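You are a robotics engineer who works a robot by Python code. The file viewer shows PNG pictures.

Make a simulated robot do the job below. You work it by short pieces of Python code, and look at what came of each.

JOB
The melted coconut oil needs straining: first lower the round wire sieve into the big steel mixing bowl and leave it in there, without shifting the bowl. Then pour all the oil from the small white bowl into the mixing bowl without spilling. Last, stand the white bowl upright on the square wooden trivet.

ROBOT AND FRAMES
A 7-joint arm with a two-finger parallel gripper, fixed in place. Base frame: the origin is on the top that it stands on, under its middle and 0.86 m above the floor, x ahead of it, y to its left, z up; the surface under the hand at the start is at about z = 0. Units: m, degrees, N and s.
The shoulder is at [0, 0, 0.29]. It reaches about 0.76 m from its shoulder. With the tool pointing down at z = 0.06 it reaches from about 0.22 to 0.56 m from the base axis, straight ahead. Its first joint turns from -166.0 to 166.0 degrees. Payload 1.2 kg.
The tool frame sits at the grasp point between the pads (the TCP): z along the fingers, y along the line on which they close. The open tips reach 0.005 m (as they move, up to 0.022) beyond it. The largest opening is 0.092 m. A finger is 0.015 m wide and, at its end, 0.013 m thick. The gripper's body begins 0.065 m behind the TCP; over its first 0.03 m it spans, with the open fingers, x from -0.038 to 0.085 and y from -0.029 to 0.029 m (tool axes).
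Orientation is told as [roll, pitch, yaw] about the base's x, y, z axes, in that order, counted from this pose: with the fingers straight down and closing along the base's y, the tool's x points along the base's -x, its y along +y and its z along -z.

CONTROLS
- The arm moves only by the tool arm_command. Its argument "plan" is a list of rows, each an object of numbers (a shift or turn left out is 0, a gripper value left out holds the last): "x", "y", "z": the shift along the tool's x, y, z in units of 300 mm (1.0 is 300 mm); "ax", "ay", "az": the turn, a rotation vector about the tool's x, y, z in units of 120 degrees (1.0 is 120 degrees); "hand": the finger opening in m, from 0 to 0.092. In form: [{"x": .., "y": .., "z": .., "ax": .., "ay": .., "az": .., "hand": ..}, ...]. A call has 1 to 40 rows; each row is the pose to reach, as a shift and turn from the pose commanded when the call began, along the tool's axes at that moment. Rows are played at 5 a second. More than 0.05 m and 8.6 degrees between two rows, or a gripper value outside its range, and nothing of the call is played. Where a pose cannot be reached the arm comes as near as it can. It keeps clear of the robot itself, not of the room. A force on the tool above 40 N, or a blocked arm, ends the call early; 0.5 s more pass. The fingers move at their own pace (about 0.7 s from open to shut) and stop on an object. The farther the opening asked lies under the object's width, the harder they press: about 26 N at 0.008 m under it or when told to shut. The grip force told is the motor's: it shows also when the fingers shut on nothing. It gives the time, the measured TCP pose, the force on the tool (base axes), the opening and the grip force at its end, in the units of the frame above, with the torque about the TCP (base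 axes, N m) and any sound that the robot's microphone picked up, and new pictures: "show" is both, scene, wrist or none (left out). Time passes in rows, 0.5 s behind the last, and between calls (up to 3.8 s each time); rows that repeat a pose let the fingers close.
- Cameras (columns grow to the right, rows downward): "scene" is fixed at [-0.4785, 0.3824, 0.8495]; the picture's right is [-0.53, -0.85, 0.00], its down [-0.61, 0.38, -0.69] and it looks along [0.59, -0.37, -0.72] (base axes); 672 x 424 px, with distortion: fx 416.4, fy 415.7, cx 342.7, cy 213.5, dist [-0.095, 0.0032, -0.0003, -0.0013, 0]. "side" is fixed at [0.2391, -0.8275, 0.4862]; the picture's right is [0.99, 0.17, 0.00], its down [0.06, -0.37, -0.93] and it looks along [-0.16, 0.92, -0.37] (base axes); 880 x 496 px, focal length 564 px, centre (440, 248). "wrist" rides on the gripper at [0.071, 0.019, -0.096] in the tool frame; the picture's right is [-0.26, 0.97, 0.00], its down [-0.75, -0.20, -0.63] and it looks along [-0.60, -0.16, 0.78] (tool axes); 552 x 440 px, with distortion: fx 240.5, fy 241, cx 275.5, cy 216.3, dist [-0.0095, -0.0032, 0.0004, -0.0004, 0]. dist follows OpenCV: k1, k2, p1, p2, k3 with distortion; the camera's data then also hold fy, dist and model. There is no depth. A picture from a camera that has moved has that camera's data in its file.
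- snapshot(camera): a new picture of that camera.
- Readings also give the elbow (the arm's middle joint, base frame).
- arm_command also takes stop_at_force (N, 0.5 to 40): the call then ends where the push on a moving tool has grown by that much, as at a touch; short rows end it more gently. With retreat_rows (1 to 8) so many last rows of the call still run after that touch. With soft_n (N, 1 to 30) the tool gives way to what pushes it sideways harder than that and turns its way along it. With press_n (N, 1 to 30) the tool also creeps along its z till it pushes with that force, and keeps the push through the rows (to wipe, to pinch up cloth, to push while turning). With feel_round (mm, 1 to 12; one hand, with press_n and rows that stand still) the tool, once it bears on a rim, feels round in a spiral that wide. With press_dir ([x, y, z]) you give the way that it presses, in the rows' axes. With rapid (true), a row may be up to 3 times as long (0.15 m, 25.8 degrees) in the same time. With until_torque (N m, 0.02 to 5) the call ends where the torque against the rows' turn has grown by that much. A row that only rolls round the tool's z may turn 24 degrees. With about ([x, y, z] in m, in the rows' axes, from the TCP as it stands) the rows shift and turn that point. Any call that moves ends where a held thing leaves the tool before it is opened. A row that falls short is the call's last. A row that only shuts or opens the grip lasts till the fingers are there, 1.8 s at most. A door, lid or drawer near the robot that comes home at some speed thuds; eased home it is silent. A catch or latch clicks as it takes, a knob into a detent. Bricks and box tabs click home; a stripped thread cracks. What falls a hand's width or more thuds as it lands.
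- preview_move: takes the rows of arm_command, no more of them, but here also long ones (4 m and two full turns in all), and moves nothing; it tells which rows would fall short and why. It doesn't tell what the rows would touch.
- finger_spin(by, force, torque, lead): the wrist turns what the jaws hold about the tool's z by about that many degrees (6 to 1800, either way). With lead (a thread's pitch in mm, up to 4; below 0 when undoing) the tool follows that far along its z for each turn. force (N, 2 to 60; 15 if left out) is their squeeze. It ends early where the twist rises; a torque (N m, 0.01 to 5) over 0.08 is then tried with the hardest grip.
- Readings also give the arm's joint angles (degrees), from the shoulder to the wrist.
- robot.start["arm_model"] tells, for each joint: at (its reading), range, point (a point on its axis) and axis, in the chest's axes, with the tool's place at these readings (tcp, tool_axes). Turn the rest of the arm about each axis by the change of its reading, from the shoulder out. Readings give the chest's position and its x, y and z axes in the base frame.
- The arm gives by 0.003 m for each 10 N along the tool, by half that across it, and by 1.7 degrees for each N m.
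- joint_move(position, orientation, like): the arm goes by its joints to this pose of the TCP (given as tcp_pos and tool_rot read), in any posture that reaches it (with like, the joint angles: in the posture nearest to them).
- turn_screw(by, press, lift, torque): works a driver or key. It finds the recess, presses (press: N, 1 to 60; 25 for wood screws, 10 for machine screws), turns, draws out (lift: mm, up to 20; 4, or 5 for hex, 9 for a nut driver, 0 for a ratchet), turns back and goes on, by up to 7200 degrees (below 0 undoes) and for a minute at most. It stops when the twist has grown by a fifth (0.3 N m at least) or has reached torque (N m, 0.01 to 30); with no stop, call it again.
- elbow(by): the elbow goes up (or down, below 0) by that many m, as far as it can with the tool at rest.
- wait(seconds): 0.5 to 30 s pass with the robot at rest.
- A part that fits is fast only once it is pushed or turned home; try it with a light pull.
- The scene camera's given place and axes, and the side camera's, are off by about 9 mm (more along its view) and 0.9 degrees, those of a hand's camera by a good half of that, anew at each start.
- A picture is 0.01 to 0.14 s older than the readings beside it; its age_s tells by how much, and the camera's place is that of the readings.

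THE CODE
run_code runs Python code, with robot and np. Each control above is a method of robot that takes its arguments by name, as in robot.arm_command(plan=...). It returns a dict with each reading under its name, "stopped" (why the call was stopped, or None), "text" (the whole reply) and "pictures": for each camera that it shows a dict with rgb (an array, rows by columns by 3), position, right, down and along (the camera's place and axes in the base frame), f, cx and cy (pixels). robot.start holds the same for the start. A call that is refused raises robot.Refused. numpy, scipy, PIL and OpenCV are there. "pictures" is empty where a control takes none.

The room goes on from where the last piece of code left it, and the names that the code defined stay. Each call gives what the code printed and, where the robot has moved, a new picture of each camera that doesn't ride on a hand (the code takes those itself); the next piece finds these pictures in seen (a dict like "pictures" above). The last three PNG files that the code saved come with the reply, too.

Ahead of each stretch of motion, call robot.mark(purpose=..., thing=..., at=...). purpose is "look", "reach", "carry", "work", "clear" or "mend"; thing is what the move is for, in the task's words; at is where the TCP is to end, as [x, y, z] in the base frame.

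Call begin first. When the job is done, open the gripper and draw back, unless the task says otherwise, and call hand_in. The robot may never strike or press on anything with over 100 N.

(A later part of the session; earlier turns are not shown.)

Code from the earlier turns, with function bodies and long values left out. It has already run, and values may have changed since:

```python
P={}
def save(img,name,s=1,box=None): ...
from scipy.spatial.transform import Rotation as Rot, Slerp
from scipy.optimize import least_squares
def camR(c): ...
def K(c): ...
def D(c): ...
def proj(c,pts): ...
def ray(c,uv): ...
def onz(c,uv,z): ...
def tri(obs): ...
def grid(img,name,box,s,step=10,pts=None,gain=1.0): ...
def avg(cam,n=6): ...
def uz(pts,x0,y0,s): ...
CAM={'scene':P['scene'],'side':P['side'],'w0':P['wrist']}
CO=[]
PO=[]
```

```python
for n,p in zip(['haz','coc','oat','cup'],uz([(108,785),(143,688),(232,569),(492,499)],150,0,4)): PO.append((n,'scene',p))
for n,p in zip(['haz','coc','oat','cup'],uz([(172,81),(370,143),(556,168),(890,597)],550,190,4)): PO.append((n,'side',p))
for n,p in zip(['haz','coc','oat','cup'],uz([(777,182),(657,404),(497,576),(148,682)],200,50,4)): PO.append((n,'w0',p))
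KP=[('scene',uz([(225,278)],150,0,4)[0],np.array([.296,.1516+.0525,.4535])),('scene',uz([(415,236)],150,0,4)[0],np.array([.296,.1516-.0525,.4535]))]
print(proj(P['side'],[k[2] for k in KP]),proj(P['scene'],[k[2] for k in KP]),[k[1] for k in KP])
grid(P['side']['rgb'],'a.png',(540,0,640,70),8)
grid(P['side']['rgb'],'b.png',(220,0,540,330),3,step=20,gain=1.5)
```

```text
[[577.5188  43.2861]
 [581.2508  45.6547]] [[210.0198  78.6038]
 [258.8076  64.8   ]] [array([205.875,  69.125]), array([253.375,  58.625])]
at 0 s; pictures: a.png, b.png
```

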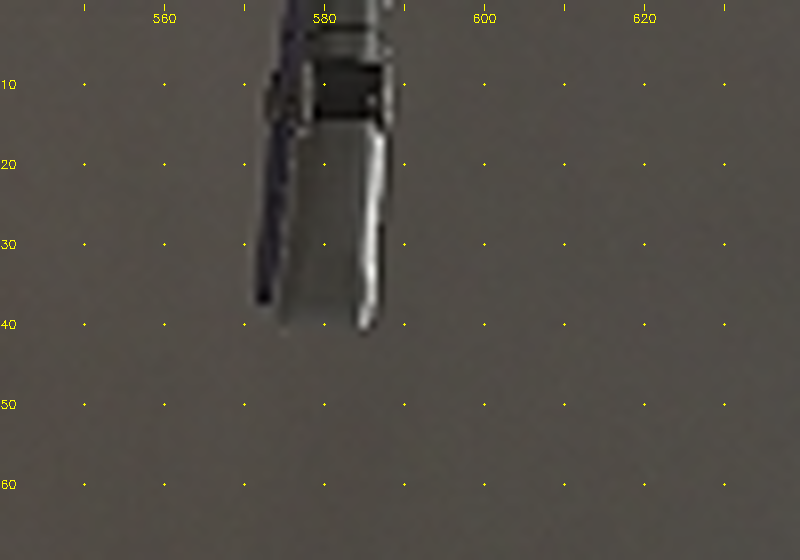

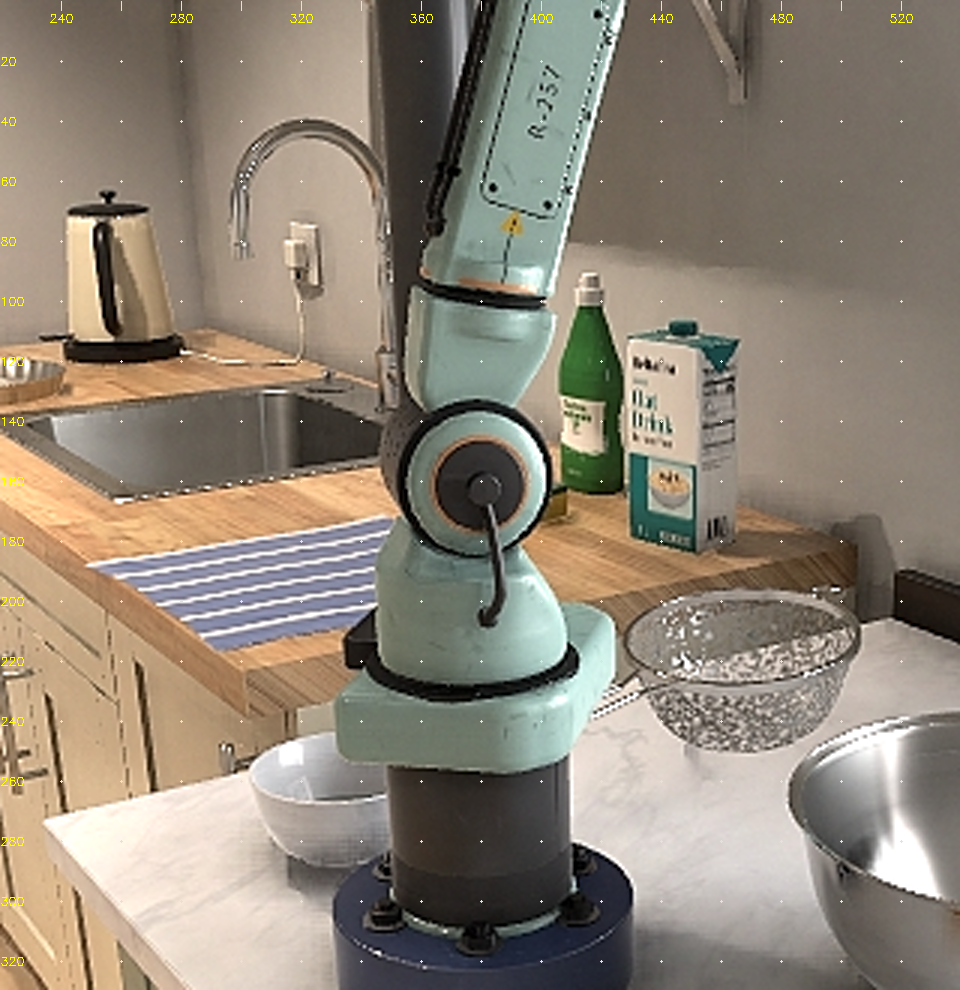

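```python
KP.append(('side',np.array([579.8,40.3]),KP[1][2]))
# table corners (z=0)
PO.append(('c1','side',uz([(45,820)],220,0,3)[0])); PO.append(('c1','scene',np.array([409,422.])))
def adj(c,x,frame=None):
    c2=dict(c); R=camR(c)
    dR=Rot.from_rotvec(x[3:6]).as_matrix()   # in camera axes
    R2=dR@R
    c2['position']=np.array(c['position'])+R.T@x[:3]
    c2['right'],c2['down'],c2['along']=R2
    return c2
def circ(p,n=48):
    cx,cy,cz,r=p[:4]; a,b=(p[4],p[5]) if len(p)>4 else (0,0)
    t=np.linspace(0,2*np.pi,n,endpoint=False)
    return np.array([cx,cy,cz])+Rot.from_rotvec([a,b,0]).apply(np.c_[r*np.cos(t),r*np.sin(t),0*t])
def cres(c,uv,p):
    cx,cy,cz,r=p[:4]; a,b=(p[4],p[5]) if len(p)>4 else (0,0)
    R=Rot.from_rotvec([a,b,0]); n=R.apply([0,0,1]); C=np.array([cx,cy,cz])
    def f(uv):
        d=ray(c,uv); o=np.array(c['position']); q=o+d*(((C-o)@n)/(d@n))[:,None]
        return np.linalg.norm(q-C,axis=1)-r
    f0=f(uv); g=np.hypot(f(uv+[.5,0])-f0,f(uv+[0,.5])-f0)*2
    return f0/g
X0={'scene':np.zeros(6),'side':np.zeros(6),'wrist':np.zeros(6),'sieve':np.array([.11,.39,.07,.09,0,0]),'white':np.array([-.13,.135,.06,.06]),'plate':np.array([.04,.087]),'mix':np.array([.3,0,.12,.133]),'mixb':np.array([.056]),'tz':np.array([.012])}
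for n in ['haz','coc','oat','cup']: X0[n]=tri([(CAM[c],p) for m,c,p in PO if m==n])[0]
for n in ['tA','tB','tC','tD','c1']: X0[n]=tri([(CAM[c],p) for m,c,p in PO if m==n])[0][:2]
def pack(X): return np.concatenate(list(X.values()))
def unpack(v,X):
    o={};i=0
    for k in X: o[k]=v[i:i+len(X[k])]; i+=len(X[k])
    return o
def cams(X): return {k:adj(c,X['wrist' if k[0]=='w' else k]) for k,c in CAM.items()}
def getc(X,n):
    if n=='ptop': return [0,0,X['plate'][0],X['plate'][1]]
    if n=='pbot': return [0,0,0,X['plate'][1]]
    if n=='mixb': return [*X['mix'][:2],.003,X['mixb'][0]]
    return X[n]
def getp(X,n):
    if len(X[n])==3: return X[n]
    return np.r_[X[n],X['tz'][0] if n[0]=='t' else 0]
def res(v,verbose=False):
    X=unpack(v,X0); C=cams(X); out=[]
    for k,s in (('scene',1),('side',1),('wrist',.55)):
        out.append(X[k]/(s*np.array([.005,.005,.009,.01,.01,.01]))*.5)
    out.append((X['tz']-.012)/.004*.5)
    for n,c,uv in CO:
        r=cres(C[c],uv,getc(X,n)); out.append(r*.7)
        if verbose: print(n,c,np.round([r.mean(),r.std()],2))
    for n,c,uv in PO:
        r=proj(C[c],getp(X,n))[0]-uv; out.append(r*.7)
        if verbose: print(n,c,np.round(r,1))
    for c,uv,p in KP:
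        r=proj(C[c],p)[0]-uv; out.append(r*.5)
        if verbose: print('kp',c,np.round(r,1))
    return np.concatenate(out)
def solve(verbose=True):
    global X,C,X0
    s=least_squares(res,pack(X0),x_scale=.01,loss='soft_l1'); X=unpack(s.x,X0); C=cams(X); res(s.x,verbose)
    sd=unpack(np.sqrt(np.diag(np.linalg.pinv(s.jac.T@s.jac)))*.5,X0)
    for k in X: print(k,X[k],sd[k])
    X0=X
solve()
```

```text
sieve scene [0.03 0.31]
sieve side [-0.01  0.18]
white scene [-0.13  0.33]
white side [0.22 0.17]
ptop side [0.06 0.4 ]
pbot side [-0.21  0.46]
ptop scene [0.09 0.23]
pbot scene [-0.09  0.33]
mix w0 [0.05 0.46]
mix side [-0.01  0.42]
mix scene [0.13 0.21]
mixb w0 [0.17 0.66]
mixb scene [-0.49  0.22]
tA side [0.2 0.1]
tB side [ 0.3 -0. ]
tC side [-0.1 -0.1]
tA w0 [-0.1 -0.1]
tB w0 [-0.2 -0.3]
tC w0 [-0.1  0.4]
tD w0 [0.2 0.1]
tD scene [0.4 0.4]
tA scene [-0.   0.1]
haz scene [0.  0.3]
coc scene [0.1 0.3]
oat scene [-0.2 -0.1]
cup scene [0.3 0.3]
haz side [ 0.1 -0.2]
coc side [-0.1 -0.1]
oat side [-0.3  0.2]
cup side [-0.1  0. ]
haz w0 [-0.1  0. ]
coc w0 [-0.   0.3]
oat w0 [-0.   0.4]
cup w0 [0.2 0.5]
c1 side [-0.6 -0.8]
c1 scene [-0.3 -0.4]
kp scene [-0.6  0.7]
kp scene [ 0.8 -2.6]
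kp side [-0.5  0.9]
scene [ 0.0019  0.0068 -0.0015  0.013  -0.0075 -0.0023] [0.0035 0.0034 0.0023 0.0032 0.0035 0.0025]
side [ 0.0023 -0.0026  0.0014  0.0095 -0.0024  0.0012] [0.003  0.0024 0.0022 0.0025 0.0031 0.002 ]
wrist [-0.0001 -0.0011  0.0029  0.0012  0.0026 -0.0013] [0.0018 0.0018 0.0017 0.0033 0.0033 0.003 ]
sieve [ 0.0992  0.3784  0.0812  0.0883  0.0959 -0.0502] [0.0013 0.0011 0.0011 0.0004 0.0073 0.008 ]
white [-0.1283  0.132   0.0608  0.06  ] [0.001  0.0011 0.0009 0.0005]
plate [0.0449 0.0841] [0.0007 0.0005]
mix [0.2999 0.0025 0.1255 0.1302] [0.0008 0.0012 0.0008 0.0004]
mixb [0.0565] [0.0005]
tz [0.0103] [0.001]
haz [0.3686 0.3359 0.1138] [0.0016 0.0019 0.0018]
coc [0.4615 0.2858 0.103 ] [0.0018 0.002  0.0018]
oat [0.5248 0.194  0.1273] [0.0018 0.0021 0.0017]
cup [ 0.6009 -0.0409  0.0524] [0.0017 0.0023 0.0016]
tA [ 0.0796 -0.2558] [0.0012 0.0015]
tB [ 0.2003 -0.1685] [0.0011 0.0017]
tC [ 0.2857 -0.2898] [0.0014 0.0017]
tD [ 0.1645 -0.3787] [0.0017 0.0023]
c1 [-0.3523  0.1438] [0.0016 0.0019]
at 0 s; pictures: none, as the robot has not moved
```

```python
S=C['scene'];Sd=C['side']
sv=X['sieve']; n=Rot.from_rotvec([sv[4],sv[5],0]).apply([0,0,1]); print('normal',n)
def onpl(c,uv,p0,n):
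    d=ray(c,uv);o=np.array(c['position']);return o+d*(((p0-o)@n)/(d@n))[:,None]
hs=uz([(706,322),(805,357),(1140,385),(1170,420),(1130,452),(785,406),(680,418),(105,263),(75,330),(62,300)],140,240,7)
H=onpl(S,hs,sv[:3],n); print(H); print(proj(Sd,H))
grid(Sd['rgb'],'a.png',(380,180,530,280),8,pts=np.r_[proj(Sd,H),proj(Sd,circ(sv))])
print(tri([(S,hs[1]),(Sd,uz([(320,453)],400,180,9)[0])]))
print(tri([(S,hs[5]),(Sd,uz([(245,435)],400,180,9)[0])]))
# mast: silhouettes
for uv in [(327,232),(354,232),(324,100),(358,100)]:
    print(uv,[onz(S,uv,z)[0][:2] for z in (.2,.3,.5,.55,.6)])
for uv in [(343,20),(375,20),(347,140)]:
    d=ray(Sd,uv)[0];o=Sd['position']
    print(uv,[ (o+d*(y-o[1])/d[1]) for y in (.05,.1,.15)])
grid(S['rgb'],'b.png',(280,0,440,300),3,step=20,gain=1.8)
```

```text
normal [-0.0502 -0.0957  0.9941]
[[ 0.062   0.2988  0.0717]
 [ 0.0358  0.2771  0.0683]
 [-0.0224  0.1903  0.057 ]
 [-0.038   0.1883  0.056 ]
 [-0.0422  0.2048  0.0574]
 [ 0.0224  0.29    0.0688]
 [ 0.0333  0.3197  0.0722]
 [ 0.1686  0.4554  0.0921]
 [ 0.1482  0.4706  0.0926]
 [ 0.1609  0.471   0.0932]]
[[445.1875 225.8972]
 [431.352  230.1309]
 [394.9555 248.6278]
 [387.1473 248.9369]
 [387.1691 245.1384]
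 [426.2802 227.4354]
 [433.7702 221.6248]
 [500.5065 197.9082]
 [492.3703 195.418 ]
 [497.7493 195.3638]]
(array([0.0407, 0.2778, 0.0669]), [array([-1.1, -1.1]), array([-1.4,  0.9])])
(array([0.0233, 0.2899, 0.0677]), [array([-0.1, -0.1]), array([-0.1,  0.1])])
(327, 232) [array([-0.0024,  0.111 ]), array([-0.077 ,  0.1533]), array([-0.2263,  0.2378]), array([-0.2637,  0.2589]), array([-0.301,  0.28 ])]
(354, 232) [array([-0.0319,  0.0645]), array([-0.102,  0.114]), array([-0.2421,  0.2129]), array([-0.2772,  0.2376]), array([-0.3122,  0.2623])]
(324, 100) [array([ 0.4313, -0.1402]), array([ 0.2895, -0.0591]), array([0.006 , 0.1032]), array([-0.0649,  0.1438]), array([-0.1358,  0.1844])]
(358, 100) [array([ 0.3792, -0.2232]), array([ 0.2454, -0.1292]), array([-0.022 ,  0.0588]), array([-0.0889,  0.1058]), array([-0.1557,  0.1528])]
(343, 20) [array([-0.0553,  0.05  ,  0.4823]), array([-0.0722,  0.1   ,  0.4819]), array([-0.0892,  0.15  ,  0.4816])]
(375, 20) [array([-0.0058,  0.05  ,  0.4824]), array([-0.0199,  0.1   ,  0.4821]), array([-0.034 ,  0.15  ,  0.4818])]
(347, 140) [array([-0.0605,  0.05  ,  0.3018]), array([-0.0777,  0.1   ,  0.2912]), array([-0.0949,  0.15  ,  0.2805])]
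at 0 s; pictures: a.png, b.png
```

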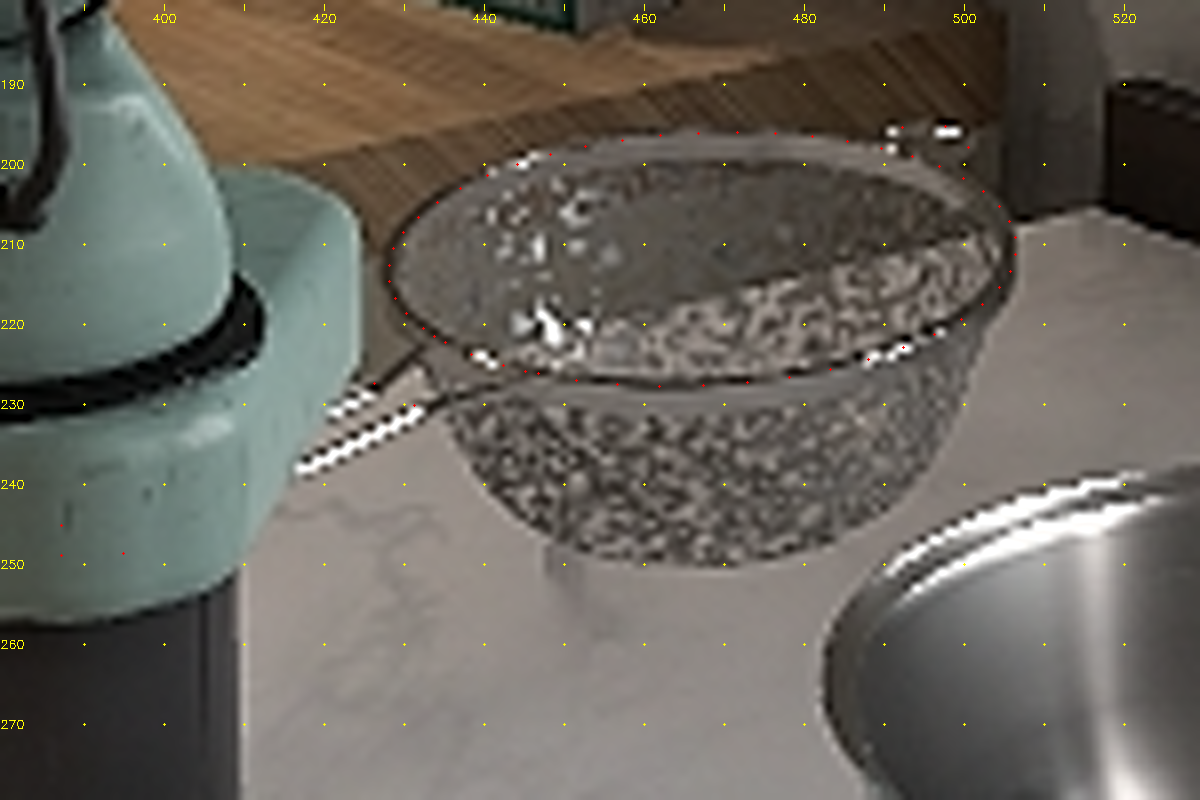

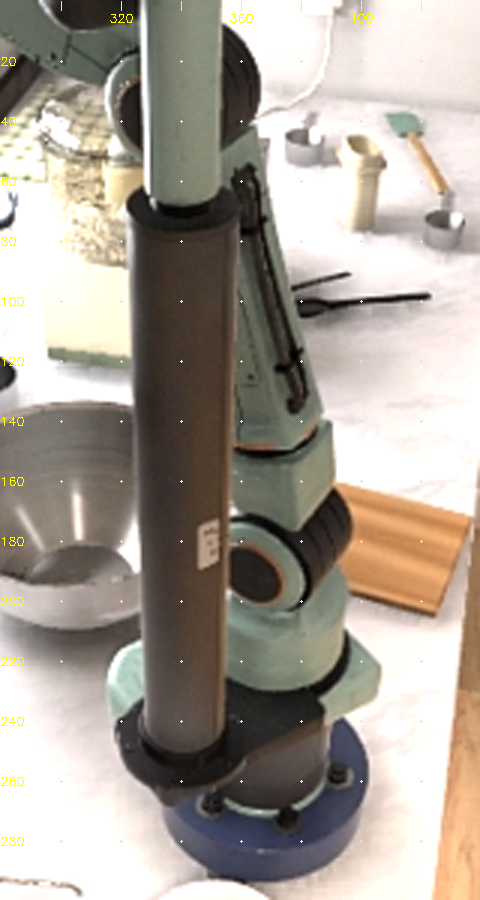

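```python
def envelope(c,uv,cen,n,hs):
    d=ray(c,uv);o=np.array(c['position']);out=[]
    for h in hs:
        p=cen+n*h; q=o+d*(((p-o)@n)/(d@n))[:,None]; out.append(np.linalg.norm(q-p,axis=1).min())
    return np.array(out)
def dens(p,k=8):
    from scipy.interpolate import splprep,splev
    t,_=splprep(np.array(p).T,s=0,k=2); return np.array(splev(np.linspace(0,1,k*len(p)),t)).T
Z=np.array([0,0,1.])
l=dens(uz([(300,410),(330,470),(365,530),(410,575),(470,615),(540,632),(610,638)],400,180,9))
r_=dens(uz([(610,638),(700,630),(770,608),(840,562),(885,490),(915,420),(935,360)],400,180,9))
hs_=np.arange(-.085,0,.005)
print(np.c_[hs_,envelope(Sd,l,sv[:3],n,hs_),envelope(Sd,r_,sv[:3],n,hs_)])
l=dens(uz([(113,365),(125,440),(160,540),(215,625),(300,700),(380,757),(470,793),(570,805)],470,220,6))
r_=dens(uz([(570,805),(660,798),(760,760),(860,708),(940,635),(1000,550),(1035,480)],470,220,6))
hs_=np.arange(0,.125,.01); m=np.r_[X['mix'][:2],0]
print(np.c_[hs_,envelope(Sd,l,m,Z,hs_),envelope(Sd,r_,m,Z,hs_)])
l=dens(uz([(93,205),(103,255),(120,300),(145,345),(185,385),(230,405),(280,413),(330,412)],290,230,7))
hs_=np.arange(0,.062,.005); m=np.r_[X['white'][:2],0]
print(np.c_[hs_,envelope(Sd,l,m,Z,hs_)])
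oil=uz([(217,750),(235,685),(290,635),(360,620),(430,638),(483,690),(503,755)],300,220,7)
s=least_squares(lambda x:cres(S,oil,[*X['white'][:2],x[0],x[1]]),[.03,.045]);print('oil',s.x,s.fun)
# food processor corners
print(onz(C['w0'],[(137,202),(211,230)],0),onz(Sd,[(747,480)],0))
am=robot.start['arm_model']
AP=np.array(am['point'])+[0,0,.29];AA=np.array(am['axis']);AA/=np.linalg.norm(AA,axis=1)[:,None];Q0=np.array(am['at']);RNG=np.array(am['range'])
T0=np.array(am['tcp'])+[0,0,.29];R0=np.array(am['tool_axes']).T
def fk(q,full=False):
    R=np.eye(3);t=np.zeros(3);pts=[];axs=[]
    for i in range(7):
        pts.append(R@AP[i]+t);axs.append(R@AA[i])
        Ri=Rot.from_rotvec(AA[i]*np.radians(q[i]-Q0[i])).as_matrix()
        t=t+R@(AP[i]-Ri@AP[i]);R=R@Ri
    return (R@T0+t,R@R0,np.array(pts),np.array(axs)) if full else (R@T0+t,R@R0)
print(fk(np.zeros(7),True))
RD=np.diag([-1.,1,-1])
def rpy2R(rpy): return Rot.from_euler('xyz',rpy,degrees=True).as_matrix()@RD
def R2rpy(R): return Rot.from_matrix(R@RD).as_euler('xyz',degrees=True)
def ik(p,R,q,it=60):
    q=np.array(q,float)
    for _ in range(it):
        pp,RR,pts,axs=fk(q,True)
        e=np.r_[p-pp,.2*Rot.from_matrix(R@RR.T).as_rotvec()]
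        if np.linalg.norm(e)<1e-5: break
        J=np.r_[np.cross(axs,pp-pts).T,.2*axs.T]
        free=np.ones(7,bool)
        for k in range(3):
            Jf=J*free; dq=np.degrees(Jf.T@np.linalg.solve(Jf@Jf.T+1e-5*np.eye(6),e))
            bad=((q<=RNG[:,0])&(dq<0))|((q>=RNG[:,1])&(dq>0))
            if not bad.any(): break
            free&=~bad
        q=np.clip(q+dq*min(1,10/(abs(dq).max()+1e-9)),RNG[:,0],RNG[:,1])
    return q,np.linalg.norm(e)
```

```text
[[-0.085   0.03    0.03  ]
 [-0.08    0.0393  0.0395]
 [-0.075   0.0485  0.049 ]
 [-0.07    0.0561  0.0585]
 [-0.065   0.0605  0.0634]
 [-0.06    0.0645  0.0661]
 [-0.055   0.0679  0.0685]
 [-0.05    0.0703  0.0707]
 [-0.045   0.0723  0.0728]
 [-0.04    0.0742  0.0748]
 [-0.035   0.0761  0.0766]
 [-0.03    0.0779  0.0784]
 [-0.025   0.0797  0.0799]
 [-0.02    0.0817  0.0814]
 [-0.015   0.0848  0.0831]
 [-0.01    0.0891  0.0861]
 [-0.005   0.0945  0.0903]]
[[0.     0.0525 0.0525]
 [0.01   0.0673 0.066 ]
 [0.02   0.0777 0.0763]
 [0.03   0.0878 0.0863]
 [0.04   0.0974 0.0954]
 [0.05   0.104  0.1019]
 [0.06   0.109  0.1072]
 [0.07   0.1128 0.1114]
 [0.08   0.1157 0.115 ]
 [0.09   0.1179 0.1178]
 [0.1    0.1193 0.1202]
 [0.11   0.1225 0.1251]
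 [0.12   0.1291 0.133 ]]
[[0.     0.0252]
 [0.005  0.0354]
 [0.01   0.0442]
 [0.015  0.0481]
 [0.02   0.051 ]
 [0.025  0.0531]
 [0.03   0.0549]
 [0.035  0.0564]
 [0.04   0.0576]
 [0.045  0.0586]
 [0.05   0.0593]
 [0.055  0.0597]
 [0.06   0.0599]]
oil [0.0223 0.0443] [-0.2583 -0.2294 -0.0026  0.0484  0.1066 -0.0753  0.4177]
[[ 0.5021 -0.3104  0.    ]
 [ 0.6543 -0.1536  0.    ]] [[ 0.5038 -0.2791 -0.    ]]
(array([0.0001, 0.0001, 1.046 ]), array([[ 1.    ,  0.0001,  0.0001],
       [-0.0001,  1.    , -0.    ],
       [-0.0001,  0.    ,  1.    ]]), array([[ 0.    ,  0.    ,  0.19  ],
       [ 0.    ,  0.    ,  0.29  ],
       [-0.    , -0.    ,  0.377 ],
       [ 0.03  , -0.0001,  0.58  ],
       [ 0.    , -0.    ,  0.796 ],
       [ 0.    ,  0.0001,  0.85  ],
       [ 0.    ,  0.0001,  0.92  ]]), array([[ 0.    ,  0.    , -1.    ],
       [ 0.    ,  1.    ,  0.    ],
       [ 0.0001, -0.0001,  1.    ],
       [ 0.0001,  1.    , -0.    ],
       [ 1.    , -0.0001, -0.0001],
       [ 0.0001,  1.    , -0.    ],
       [ 0.0001, -0.    ,  1.    ]]))
at 0 s; pictures: none, as the robot has not moved
```

```python
from scipy.interpolate import PchipInterpolator, CubicSpline
from scipy.spatial.transform import RotationSpline
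# sieve model in own frame (x toward handle)
prof=[(0,-.079),(.025,-.0785),(.043,-.0765),(.057,-.07),(.062,-.065),(.068,-.055),(.0745,-.04),(.0815,-.02),(.09,0)]
t_=np.linspace(0,2*np.pi,36,endpoint=False)
SP=np.concatenate([np.c_[r*np.cos(t_),r*np.sin(t_),h+0*t_] for r,h in prof]+[[[-.112,0,-.002],[-.106,.013,-.002],[-.106,-.013,-.002]]])
br=np.array([0,.0545,.064,.074,.084,.094,.1005,.106,.110,.113,.116,.118,.120,.123,.13]);bz=np.array([.003,.003,.01,.02,.03,.04,.05,.06,.07,.08,.09,.1,.11,.12,.1255])
for d in (0,.005,.01,.015,.02,.025):
    for th in np.arange(8,30,.25):
        q=Rot.from_euler('y',-th,degrees=True).apply(SP)+[d,0,0]
        need=np.interp(np.hypot(q[:,0],q[:,1]),br,bz)-q[:,2]; zc=need.max()
        if zc+(.129-d)*np.tan(np.radians(th))>=.1275: print(d,th,round(zc,4),SP[need.argmax()],(.129-d)/np.cos(np.radians(th)));break
cmdP=np.array(robot.start['tcp_pos']);cmdR=rpy2R([0,0,0.05]);last=robot.start
def rows_of(poses,hands=None):
    rows=[]
    for i,(p,R) in enumerate(poses):
        s=cmdR.T@(p-cmdP)/.3; a=np.degrees(Rot.from_matrix(cmdR.T@R).as_rotvec())/120
        r=dict(x=s[0],y=s[1],z=s[2],ax=a[0],ay=a[1],az=a[2])
        if hands is not None and hands[i] is not None: r['hand']=hands[i]
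        rows.append({k:float(v) for k,v in r.items()})
    return rows
def timed(f,v=.04,w=7.,ramp=3,ramp_end=None):
    # f(u)->(p,R), u in 0..1 ; even pace with eased ends
    us=np.linspace(0,1,400);ps=[f(u) for u in us]
    ds=[(( np.linalg.norm(b[0]-a[0])/v)**4+(np.degrees(Rot.from_matrix(a[1].T@b[1]).magnitude())/w)**4)**.25+1e-9 for a,b in zip(ps,ps[1:])]
    s=np.r_[0,np.cumsum(ds)]; re=ramp if ramp_end is None else ramp_end
    for N in range(1,200):
        k=np.arange(N); sp=np.minimum(1,np.minimum((k+.7)/ramp,(N-k-.3)/re))
        if sp.sum()>=s[-1]: break
    uu=np.interp(np.cumsum(sp)/sp.sum()*s[-1],s,us)
    return [f(u) for u in uu],uu
def bez(pts):
    pts=np.array(pts,float);from math import comb
    m=len(pts)-1
    return lambda u:sum(comb(m,i)*u**i*(1-u)**(m-i)*pts[i] for i in range(m+1))
def sm(u,a=0,b=1):
    x=np.clip((u-a)/(b-a),0,1);return x*x*(3-2*x)
def slerp(Ra,Rb,u): return Ra@Rot.from_rotvec(u*Rot.from_matrix(Ra.T@Rb).as_rotvec()).as_matrix()
def go(poses,hands=None,**kw):
    global cmdP,cmdR,last
    r=robot.arm_command(plan=rows_of(poses,hands),**kw); last=r; print(r['text'])
    if r['stopped']: cmdP=np.array(r['tcp_pos']);cmdR=rpy2R(r['tool_rot']);print('STOPPED',r['stopped'])
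    else: cmdP,cmdR=poses[-1]
    return r
def simq(poses,q=None,every=3):
    q=np.array(last['joint angles']) if q is None else q
    for i,(p,R) in enumerate(poses):
        q,e=ik(p,R,q)
        if i%every==0 or i==len(poses)-1: print(i,p.round(3),q.round(0),round(e,4),'elbow',fk(q,True)[2][3].round(2))
    return q
hd=((H[2]+H[4])/2-(H[1]+H[5])/2);hd/=np.linalg.norm(hd);print(hd, (H[3]-sv[:3])/np.linalg.norm(H[3]-sv[:3]))
neck=(H[1]+H[5])/2; G=neck+hd*(.146-(neck-sv[:3])@hd); yaw=np.degrees(np.arctan2(-hd[1],-hd[0]));print(G,yaw)
Rg=rpy2R([0,0,yaw]); pre=G+[0,0,.075]
p0,Ra=cmdP.copy(),cmdR.copy()
b=bez([p0,(.2,.27,.40),pre+[0.0,0.0,.13],pre])
poses,uu=timed(lambda u:(b(u),slerp(Ra,Rg,sm(u,0,.9))),v=.045)
print(len(poses));simq(poses+[(G,Rg)])
print(robot.preview_move(plan=rows_of(poses+[(G,Rg)])))
```

```text
0 14.5 0.0948 [-0.112  0.    -0.002] 0.13324414027350143
0.005 17.5 0.0889 [-0.043   0.     -0.0765] 0.13001761151746052
0.01 18.0 0.089 [-0.043   0.     -0.0765] 0.1251240046843538
0.015 18.75 0.0893 [-0.043   0.     -0.0765] 0.12038903024532945
0.02 18.25 0.0918 [ 0.057  0.    -0.07 ] 0.11477319183805369
0.025 15.25 0.0993 [ 0.057  0.    -0.07 ] 0.10779577781688728
[-0.5772 -0.8095 -0.107 ] [-0.5818 -0.8063 -0.1069]
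[0.0133 0.2614 0.0656] 54.50840926366493
15
0 [0.29  0.159 0.454] [-28.   8.   0.  72.  -0. 100.  29.] 0.0 elbow [0.06 0.03 0.57]
3 [0.22  0.214 0.408] [-44.   1.   0.  90.   0.  89.  35.] 0.0 elbow [0.03 0.03 0.58]
6 [0.142 0.245 0.347] [-52.  -3.   8. 108.  -2.  76.  35.] 0.0 elbow [0.01 0.01 0.58]
9 [0.072 0.259 0.276] [-58.  -2.  15. 122.  -1.  60.  31.] 0.0 elbow [0.   0.02 0.58]
12 [0.017 0.262 0.175] [-66.  10.  23. 134.   5.  36.  31.] 0.0 elbow [0.02 0.08 0.57]
15 [0.013 0.261 0.066] [-70.  34.  21. 137.  12.  11.  31.] 0.0 elbow [0.05 0.18 0.52]
{'stopped': None, 'text': 'every row is in reach', 'every row is in reach': '', 'pictures': {}}
at 0 s; pictures: scene, side
```

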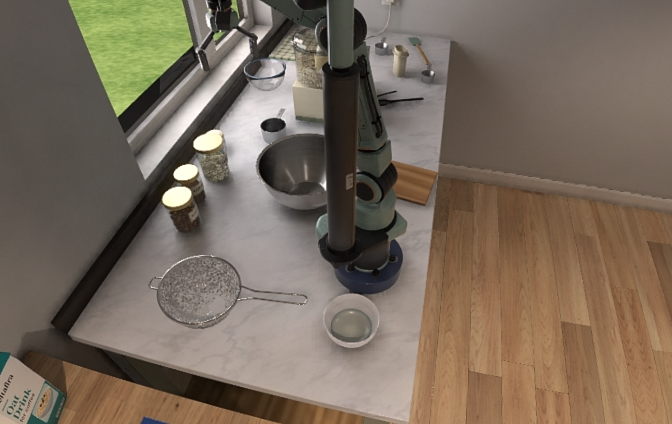

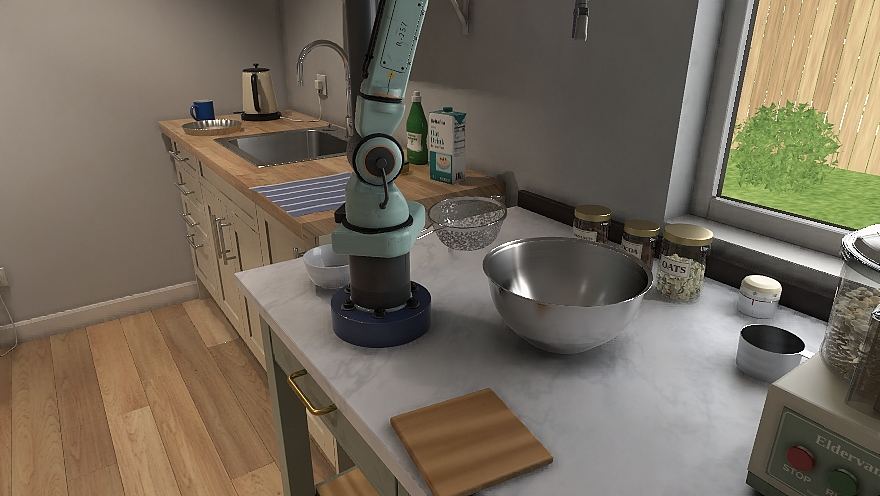

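```python
reach_poses=poses
WB=np.array(X['white'][:3]);MB=np.array(X['mix'][:3]);TV=np.r_[np.mean([X[k] for k in('tA','tB','tC','tD')],0),X['tz']]
Rz=lambda a:Rot.from_euler('z',a,degrees=True).as_matrix()
Rx=lambda a:Rot.from_euler('x',a,degrees=True).as_matrix()
Ry=lambda a:Rot.from_euler('y',a,degrees=True).as_matrix()
# bowl frame: origin rim centre, x toward grasp, pour toward +y
def tool_in_bowl(lean=35,out=5):
    R=Ry(out)@Rx(lean)@Rz(90)@RD
    return np.array([.058,0,-.003]),R
tp,tR=tool_in_bowl();print(tR)
def tool(Bp,BR): return Bp+BR@tp,BR@tR
az=np.degrees(np.arctan2(WB[1],WB[0]));print(az,TV)
seq=[(G+[0,0,.2],Rg),tool(WB+[0,0,.1],Rz(az)),tool(WB,Rz(az)),tool(WB+[0,0,.1],Rz(az))]
for a,r in ((100,.24),(70,.27),(35,.29),(0,.30)): seq.append(tool(Rz(a)@[r,0,.22],Rz(a)))
for t in (20,40,60,80,100,120):
    BR=Rx(-t);lip=np.array([.3,.0,np.interp(t,[0,60,120],[.22,.16,.14])]);seq.append(tool(lip-BR@[0,.06,0],BR))
seq+= [seq[-3],seq[-5],tool(np.array([.28,-.12,.2]),Rz(-25)),tool(TV+[0,0,.15],Rz(-56)),tool(TV+[0,0,.061],Rz(-56))]
simq(seq,every=1)
print(robot.preview_move(plan=rows_of(seq[:8]))['text'])
print(robot.preview_move(plan=rows_of(seq[7:]))['text'])
```

```text
[[-0.05   -0.9962 -0.0714]
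 [-0.8192  0.      0.5736]
 [-0.5714  0.0872 -0.816 ]]
134.1906393879738 [ 0.1825 -0.2732  0.0103]
0 [0.013 0.261 0.266] [-61.  -3.  25. 125.  -2.  58.  33.] 0.0 elbow [-0.    0.02  0.58]
1 [-0.169  0.174  0.158] [ -80.   27.   31.  132.  -22.   42. -101.] 0.0 elbow [0.01 0.15 0.54]
2 [-0.169  0.174  0.058] [ -86.   47.   25.  131.  -12.   26. -113.] 0.0 elbow [0.   0.23 0.47]
3 [-0.169  0.174  0.158] [ -79.   27.   32.  132.  -21.   42. -101.] 0.0 elbow [0.01 0.15 0.54]
4 [-0.052  0.293  0.217] [-55.  24.  24. 116. -37.  54. -82.] 0.0 elbow [0.07 0.12 0.54]
5 [0.112 0.308 0.217] [-35.  28.  14. 108. -44.  54. -76.] 0.0 elbow [0.13 0.1  0.53]
6 [0.285 0.2   0.217] [ -9.  31.   4. 102. -53.  54. -69.] 0.0 elbow [0.17 0.03 0.52]
7 [0.358 0.    0.217] [ 19.  33.  -7.  98. -63.  52. -64.] 0.0 elbow [ 0.17 -0.06  0.52]
8 [ 0.358 -0.057  0.218] [  6.  28. -20.  98. -43.  58. -76.] 0.0 elbow [ 0.16 -0.03  0.53]
9 [ 0.358 -0.048  0.216] [-19.  25. -33. 104. -14.  57. -87.] 0.0 elbow [0.14 0.03 0.54]
10 [ 0.358 -0.033  0.21 ] [-40.  31. -40. 105.   9.  55. -91.] 0.0 elbow [0.14 0.09 0.53]
11 [ 0.358 -0.013  0.212] [-54.  43. -45. 102.  25.  58. -92.] 0.0 elbow [0.14 0.16 0.49]
12 [0.358 0.007 0.206] [-62.  61. -50.  96.  36.  65. -95.] 0.0 elbow [0.14 0.22 0.41]
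13 [0.358 0.027 0.193] [ -68.   83.  -58.   87.   43.   75. -101.] 0.0 elbow [0.13 0.26 0.31]
14 [ 0.358 -0.013  0.212] [-53.  43. -43. 102.  28.  58. -94.] 0.0 elbow [0.15 0.16 0.49]
15 [ 0.358 -0.048  0.216] [-18.  25. -31. 104. -13.  57. -88.] 0.0 elbow [0.14 0.03 0.54]
16 [ 0.333 -0.145  0.197] [ 36.  37. -17.  98. -66.  47. -64.] 0.0 elbow [ 0.15 -0.12  0.51]
17 [ 0.215 -0.321  0.157] [ 64.  47. -24.  90. -72.  42. -62.] 0.0 elbow [ 0.09 -0.21  0.47]
18 [ 0.215 -0.321  0.068] [ 63.  59. -25.  90. -67.  32. -72.] 0.0 elbow [ 0.11 -0.24  0.41]
would fall short: row 1, 2, 3, 4, 5, 6 (row 1: the arm would meet the robot's body; short by 0.018 m and 3.0 degrees; another posture of the arm reaches the last pose)
every row is in reach
at 0 s; pictures: scene, side
```

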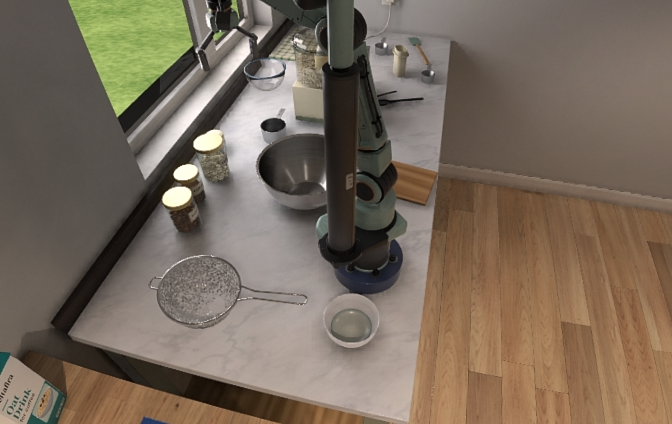

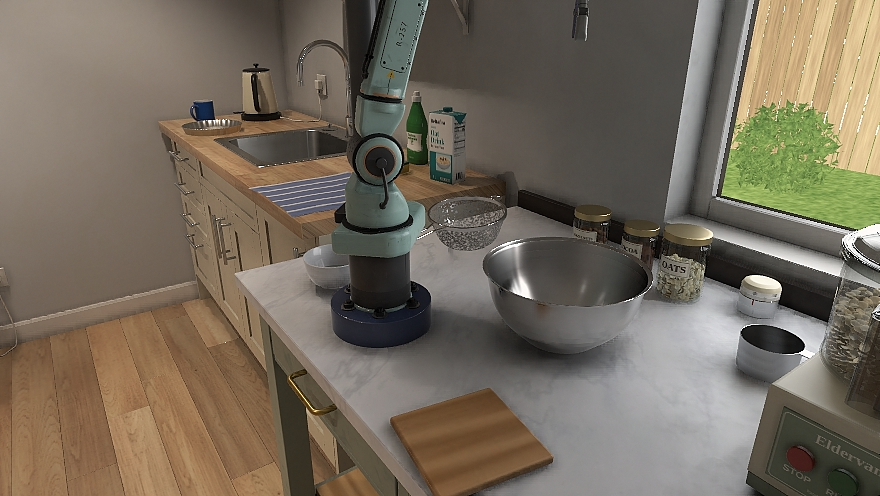

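```python
import time
def pv(seq): return robot.preview_move(plan=rows_of(seq))['text']
t0=time.time()
for z in (0,.1,.15,.2,.3): print(z,pv([(G+[0,0,z],Rg)]))
print(time.time()-t0)
for a in (60,75,90,105,120,135):
    for r in (.26,.35,.45):
        sq=[(Rz(b)@[r,0,.15],Rz(b)@RD) for b in np.linspace(40,a,5)]
        print(a,r,pv(sq))
print(time.time()-t0)
```

```text
0 every row is in reach
0.1 every row is in reach
0.15 would fall short: row 1 (row 1: the arm would meet the robot's body; short by 0.059 m and 8.0 degrees; another posture of the arm reaches the last pose)
0.2 would fall short: row 1 (row 1: the arm would meet the robot's body; short by 0.018 m and 3.0 degrees; another posture of the arm reaches the last pose)
0.3 every row is in reach
2.14272403717041
60 0.26 every row is in reach
60 0.35 every row is in reach
60 0.45 every row is in reach
75 0.26 every row is in reach
75 0.35 every row is in reach
75 0.45 every row is in reach
90 0.26 every row is in reach
90 0.35 every row is in reach
90 0.45 every row is in reach
105 0.26 every row is in reach
105 0.35 every row is in reach
105 0.45 would fall short: row 5 (row 5: the arm would meet the robot's body; short by 0.043 m and 5.0 degrees; no clear posture reaches the last pose from here; it does with the tool turned by [-4.0, 14.0, 0.0] degrees about the base axes)
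120 0.26 every row is in reach
120 0.35 would fall short: row 5 (row 5: the arm would meet the robot's body; short by 0.009 m and 1.0 degrees; another posture of the arm reaches the last pose)
120 0.45 would fall short: row 4, 5 (row 4: the arm would meet the robot's body; short by 0.01 m and 1.0 degrees; no clear posture reaches the last pose from here; it does with the tool turned by [15.0, -26.0, 0.0] degrees about the base axes)
135 0.26 would fall short: row 5 (row 5: the arm would meet the robot's body; short by 0.012 m and 3.0 degrees; another posture of the arm reaches the last pose)
135 0.35 would fall short: row 5 (row 5: the arm would meet the robot's body; short by 0.085 m and 14.0 degrees; another posture of the arm reaches the last pose)
135 0.45 would fall short: row 4, 5 (row 4: the arm would meet the robot's body; short by 0.081 m and 10.0 degrees; another posture of the arm reaches the last pose)
12.745821714401245
at 0 s; pictures: scene, side
```

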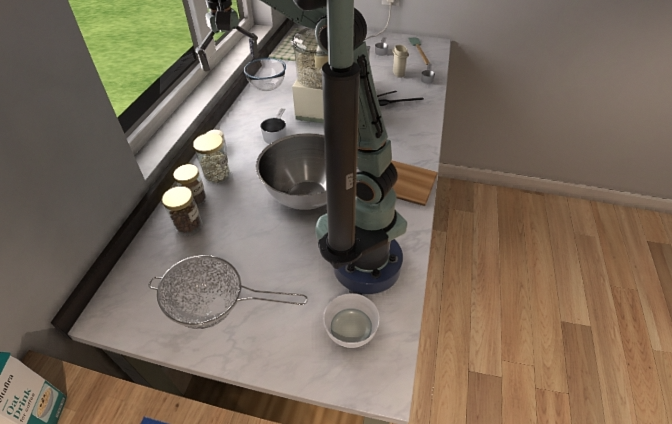

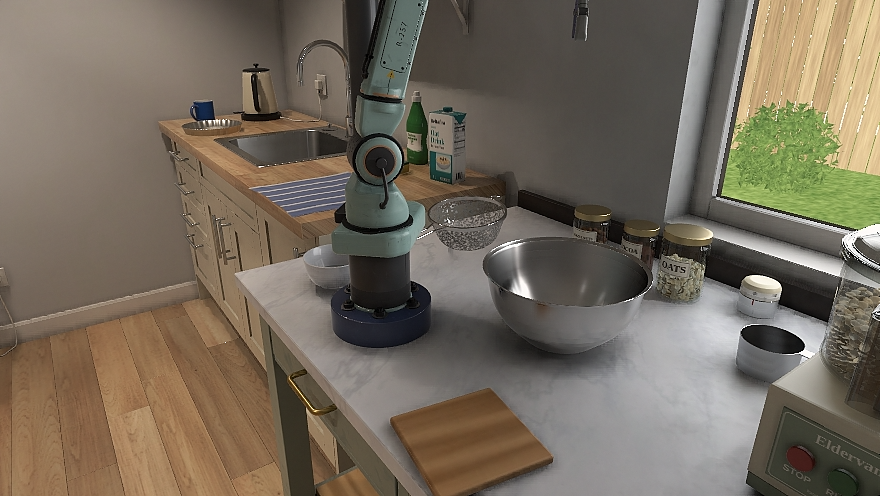

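```python
sx=hd-n*(hd@n);sx/=np.linalg.norm(sx);SR=np.c_[sx,np.cross(n,sx),n];Sp=sv[:3].copy()
gp,gR=SR.T@(G-Sp),SR.T@Rg
psi=115
def sieve_tool(dz=0,th=18,d=.012,psi=psi):
    R=Rz(psi)@Ry(-th);p=np.r_[MB[:2],.089+dz]+Rz(psi)@[d,0,0];return p+R@gp,R@gR
print(sieve_tool(),R2rpy(sieve_tool()[1]))
pe,Re=sieve_tool(.135)
b2=bez([G,G+[0,0,.10],(.05,.33,.30),(.2,.22,.31),pe])
cp,_=timed(lambda u:(b2(u),slerp(Rg,Re,sm(u,.15,1))))
print(len(cp))
base=reach_poses[2::4]+[(G,Rg)]+cp[2::3]+[sieve_tool(),sieve_tool(.12)]
print(len(base),pv(base))
for phi in (100,110,120,134):
  for lean in (30,40):
    tp,tR=tool_in_bowl(lean)
    sq=base+[tool(Rz(60)@[.27,0,.25],Rz(40)),tool(Rz(100)@[.26,0,.2],Rz(90)),tool(WB+[.0,.03,.08],Rz(phi)),tool(WB,Rz(phi)),tool(WB+[0,0,.03],Rz(phi)),tool(WB+[0.02,.1,.05],Rz(phi-10)),tool(Rz(90)@[.29,0,.18],Rz(85)),tool(Rz(60)@[.29,0,.25],Rz(60))]
    print(phi,lean,pv(sq))
```

```text
(array([0.238 , 0.1401, 0.1341]), array([[-0.3842,  0.9043, -0.1861],
       [ 0.8277,  0.4267,  0.3645],
       [ 0.409 , -0.014 , -0.9124]])) [ -0.8784  24.1429 -65.0988]
23
14 every row is in reach
100 30 would fall short: row 17, 18, 19, 20 (row 17: joint 5, 7 at its end (1 is at the shoulder); short by 0.038 m and 86.0 degrees; another posture of the arm reaches the last pose)
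100 40 would fall short: row 17, 18, 19, 20, 21, 22 (row 17: joint 5, 7 at its end (1 is at the shoulder); short by 0.034 m and 81.0 degrees; another posture of the arm reaches the last pose)
110 30 would fall short: row 17, 18, 19, 20, 21 (row 17: joint 5, 7 at its end (1 is at the shoulder); short by 0.037 m and 78.0 degrees; another posture of the arm reaches the last pose)
110 40 would fall short: row 17, 18, 19, 20, 21 (row 17: joint 5, 7 at its end (1 is at the shoulder); short by 0.033 m and 73.0 degrees; another posture of the arm reaches the last pose)
120 30 would fall short: row 17, 18, 19, 20, 21 (row 17: joint 5, 7 at its end (1 is at the shoulder); short by 0.036 m and 70.0 degrees; another posture of the arm reaches the last pose)
120 40 would fall short: row 17, 18, 19, 20, 21 (row 17: joint 5, 7 at its end (1 is at the shoulder); short by 0.033 m and 65.0 degrees; another posture of the arm reaches the last pose)
134 30 would fall short: row 17, 18, 19, 20, 21 (row 17: joint 5, 7 at its end (1 is at the shoulder); short by 0.034 m and 59.0 degrees; another posture of the arm reaches the last pose)
134 40 would fall short: row 17, 18, 19, 20, 21 (row 17: joint 5, 7 at its end (1 is at the shoulder); short by 0.03 m and 53.0 degrees; another posture of the arm reaches the last pose)
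at 0 s; pictures: scene, side
```

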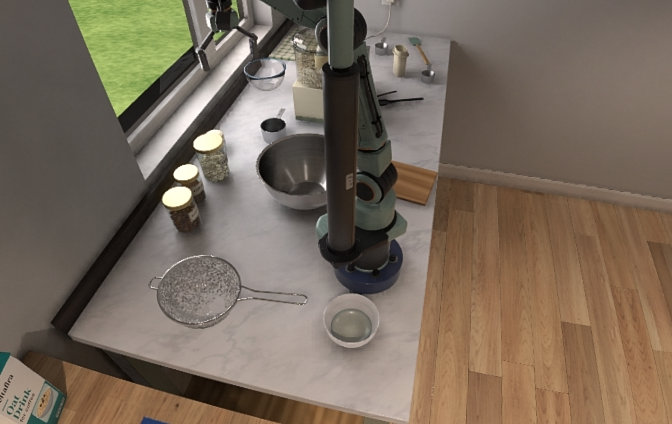

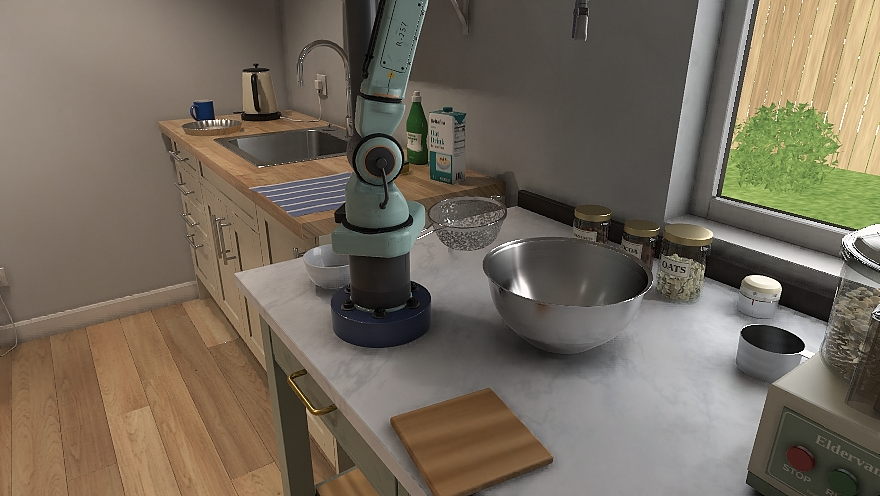

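```python
def tool_in_bowl(lean=45,out=8):
    R=Ry(out)@Rx(lean)@Rz(-90)@RD
    return np.array([.058,-.004,-.003]),R
for phi in (100,110,120,134):
  for lean in (35,45):
    tp,tR=tool_in_bowl(lean)
    sq=base+[tool(Rz(70)@[.25,0,.23],Rz(70)),tool(Rz(100)@[.24,0,.2],Rz(95)),tool(WB+[.02,.03,.07],Rz(phi)),tool(WB,Rz(phi)),tool(WB+[0,0,.03],Rz(phi)),tool(WB+[0.02,.1,.05],Rz(phi-10)),tool(Rz(90)@[.29,0,.18],Rz(85)),tool(Rz(60)@[.29,0,.25],Rz(60)),tool(Rz(30)@[.29,0,.25],Rz(30))]
    for t in (0,30,60,90,115):
        BR=Rx(-t);lip=np.array([.3,.0,np.interp(t,[0,60,120],[.22,.16,.145])]);sq.append(tool(lip-BR@[0,.06,0],BR))
    sq+=[sq[-3],tool(np.array([.28,-.12,.2]),Rz(-35)),tool(TV+[0,0,.15],Rz(-80)),tool(TV+[0,0,.061],Rz(-80))]
    print(phi,lean,pv(sq))
    if phi==120 and lean==45: simq(sq,every=1)
```

```text
100 35 every row is in reach
100 45 every row is in reach
110 35 every row is in reach
110 45 every row is in reach
120 35 every row is in reach
120 45 every row is in reach
0 [0.248 0.196 0.428] [-36.   4.   2.  83.  -2.  93.  36.] 0.0 elbow [0.04 0.03 0.58]
1 [0.142 0.245 0.347] [-49.  -3.  10. 108.  -2.  76.  35.] 0.0 elbow [0.   0.01 0.58]
2 [0.05  0.261 0.246] [-58.   0.  21. 127.   0.  53.  30.] 0.0 elbow [0.01 0.03 0.58]
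3 [0.013 0.261 0.141] [-65.  17.  26. 136.   8.  28.  32.] 0.0 elbow [0.04 0.11 0.56]
4 [0.013 0.261 0.066] [-68.  34.  24. 137.  13.  11.  31.] 0.0 elbow [0.06 0.18 0.51]
5 [0.02  0.268 0.132] [-65.  20.  26. 135.  10.  27.  30.] 0.0 elbow [0.04 0.12 0.55]
6 [0.049 0.276 0.208] [-55.   8.  24. 127.  -1.  45.  41.] 0.0 elbow [0.03 0.06 0.57]
7 [0.078 0.272 0.244] [-47.   4.  19. 124. -12.  52.  58.] 0.0 elbow [0.03 0.04 0.58]
8 [0.108 0.261 0.267] [-40.   2.  15. 122. -23.  55.  76.] 0.0 elbow [0.03 0.03 0.58]
9 [0.141 0.242 0.281] [-33.   1.   9. 121. -32.  56.  92.] 0.0 elbow [0.03 0.02 0.58]
10 [0.178 0.214 0.288] [-26.   1.   2. 121. -39.  56. 105.] 0.0 elbow [0.03 0.02 0.58]
11 [0.223 0.164 0.279] [-18.   3.  -6. 121. -43.  55. 110.] 0.0 elbow [0.05 0.01 0.58]
12 [0.238 0.14  0.134] [-16.  25.  -9. 132. -30.  29.  87.] 0.0 elbow [0.14 0.04 0.54]
13 [0.238 0.14  0.254] [-14.   7.  -8. 123. -40.  52. 103.] 0.0 elbow [0.06 0.01 0.57]
14 [0.109 0.288 0.227] [-30.  31.  12. 109. -60.  55. 112.] 0.0 elbow [0.15 0.09 0.52]
15 [-0.043  0.294  0.197] [-53.  32.  18. 116. -47.  50. 101.] 0.0 elbow [0.1  0.15 0.52]
16 [-0.134  0.214  0.128] [-74.  39.  18. 127. -32.  41.  80.] 0.0 elbow [0.05 0.2  0.5 ]
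17 [-0.154  0.184  0.058] [-79.  51.  16. 130. -26.  26.  72.] 0.0 elbow [0.04 0.24 0.45]
18 [-0.154  0.184  0.088] [-78.  45.  18. 132. -28.  29.  75.] 0.0 elbow [0.04 0.22 0.47]
19 [-0.124  0.288  0.108] [-71.  48.  18. 113. -34.  42.  88.] 0.0 elbow [0.07 0.22 0.46]
20 [0.009 0.347 0.177] [-48.  41.  19. 104. -46.  51. 106.] 0.0 elbow [0.14 0.16 0.49]
21 [0.177 0.299 0.247] [-19.  37.  19.  96. -63.  60. 124.] 0.0 elbow [0.18 0.07 0.51]
22 [0.303 0.171 0.247] [  6.  36.  11.  94. -71.  58. 127.] 0.0 elbow [ 0.19 -0.01  0.51]
23 [ 0.358 -0.064  0.217] [ 37.  47.   3.  82. -83.  60. 131.] 0.0 elbow [ 0.19 -0.14  0.47]
24 [ 0.358 -0.057  0.219] [  5.  30. -23.  96. -48.  60. 110.] 0.0 elbow [ 0.17 -0.03  0.53]
25 [ 0.358 -0.035  0.214] [-33.  29. -42. 103.  -8.  58.  97.] 0.0 elbow [0.15 0.07 0.53]
26 [ 0.358 -0.003  0.216] [-57.  46. -52. 100.  17.  63.  94.] 0.0 elbow [0.14 0.17 0.48]
27 [0.358 0.024 0.206] [-66.  69. -58.  91.  28.  72.  92.] 0.0 elbow [0.13 0.24 0.38]
28 [ 0.358 -0.035  0.214] [-32.  29. -40. 104.  -6.  58.  96.] 0.0 elbow [0.15 0.07 0.53]
29 [ 0.325 -0.157  0.197] [ 40.  41. -22.  99. -79.  38. 124.] 0.0 elbow [ 0.15 -0.14  0.49]
30 [ 0.189 -0.331  0.157] [ 67.  47. -33. 102. -79.  24. 124.] 0.0 elbow [ 0.08 -0.22  0.47]
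31 [ 0.189 -0.331  0.068] [ 68.  61. -30. 100. -76.  15. 115.] 0.0 elbow [ 0.08 -0.25  0.41]
134 35 every row is in reach
134 45 every row is in reach
at 0 s; pictures: scene, side
```

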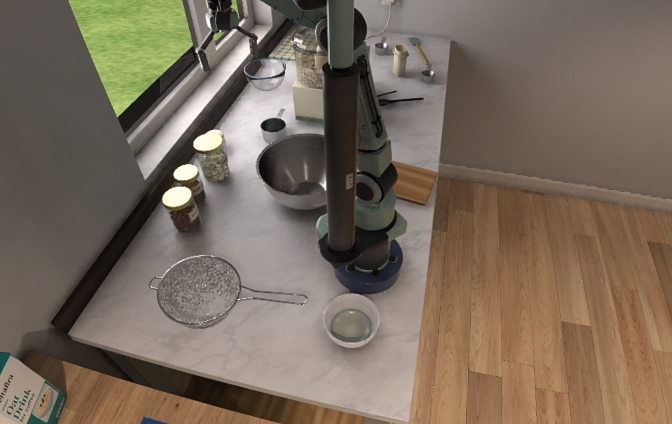

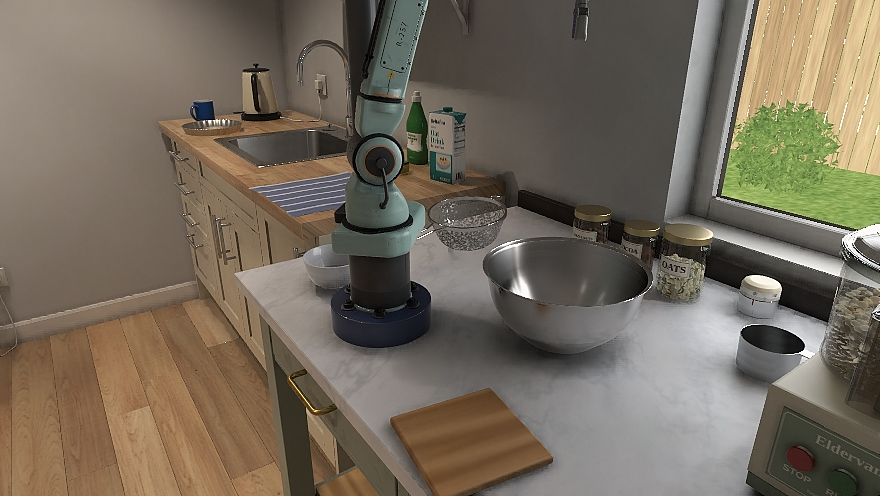

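```python
robot.mark(purpose='reach',thing='round wire sieve',at=[float(v) for v in G])
N=len(reach_poses)
r=go(reach_poses,[.092 if i<N//2 else .05 for i in range(N)],show='wrist')
W1=robot.snapshot(camera='wrist')['pictures']['wrist'];CAM['w1']=W1
w=adj(W1,X['wrist'])
grid(W1['rgb'],'a.png',(100,0,500,300),3,step=20,pts=np.r_[proj(w,H),proj(w,circ(sv)),proj(w,G)])
```

```text
clock: 4.0
tcp_pos: [0.0135, 0.2625, 0.1405]
tool_rot: [0.2, 0.1, 54.5]
contact_force: [0.8, -0.4, -0.6]
moment: [0.01, 0.01, 0.0]
gripper_width: 0.0496
finger_force: 0.0
joint angles: [-60.5, 18.1, 31.5, 136.0, 10.4, 28.0, 31.4]
elbow: [0.0428, 0.1058, 0.559]
joints allow a turn about the tool's z of: [140.0, -200.0]
chest position: [0.0002, 0.0013, 0.2901]
chest axes: [[1.0, 0.0, 0.0], [0.0, 1.0, 0.0], [0.0, 0.0, 1.0]]
at 4 s; pictures: scene, side, a.png
```

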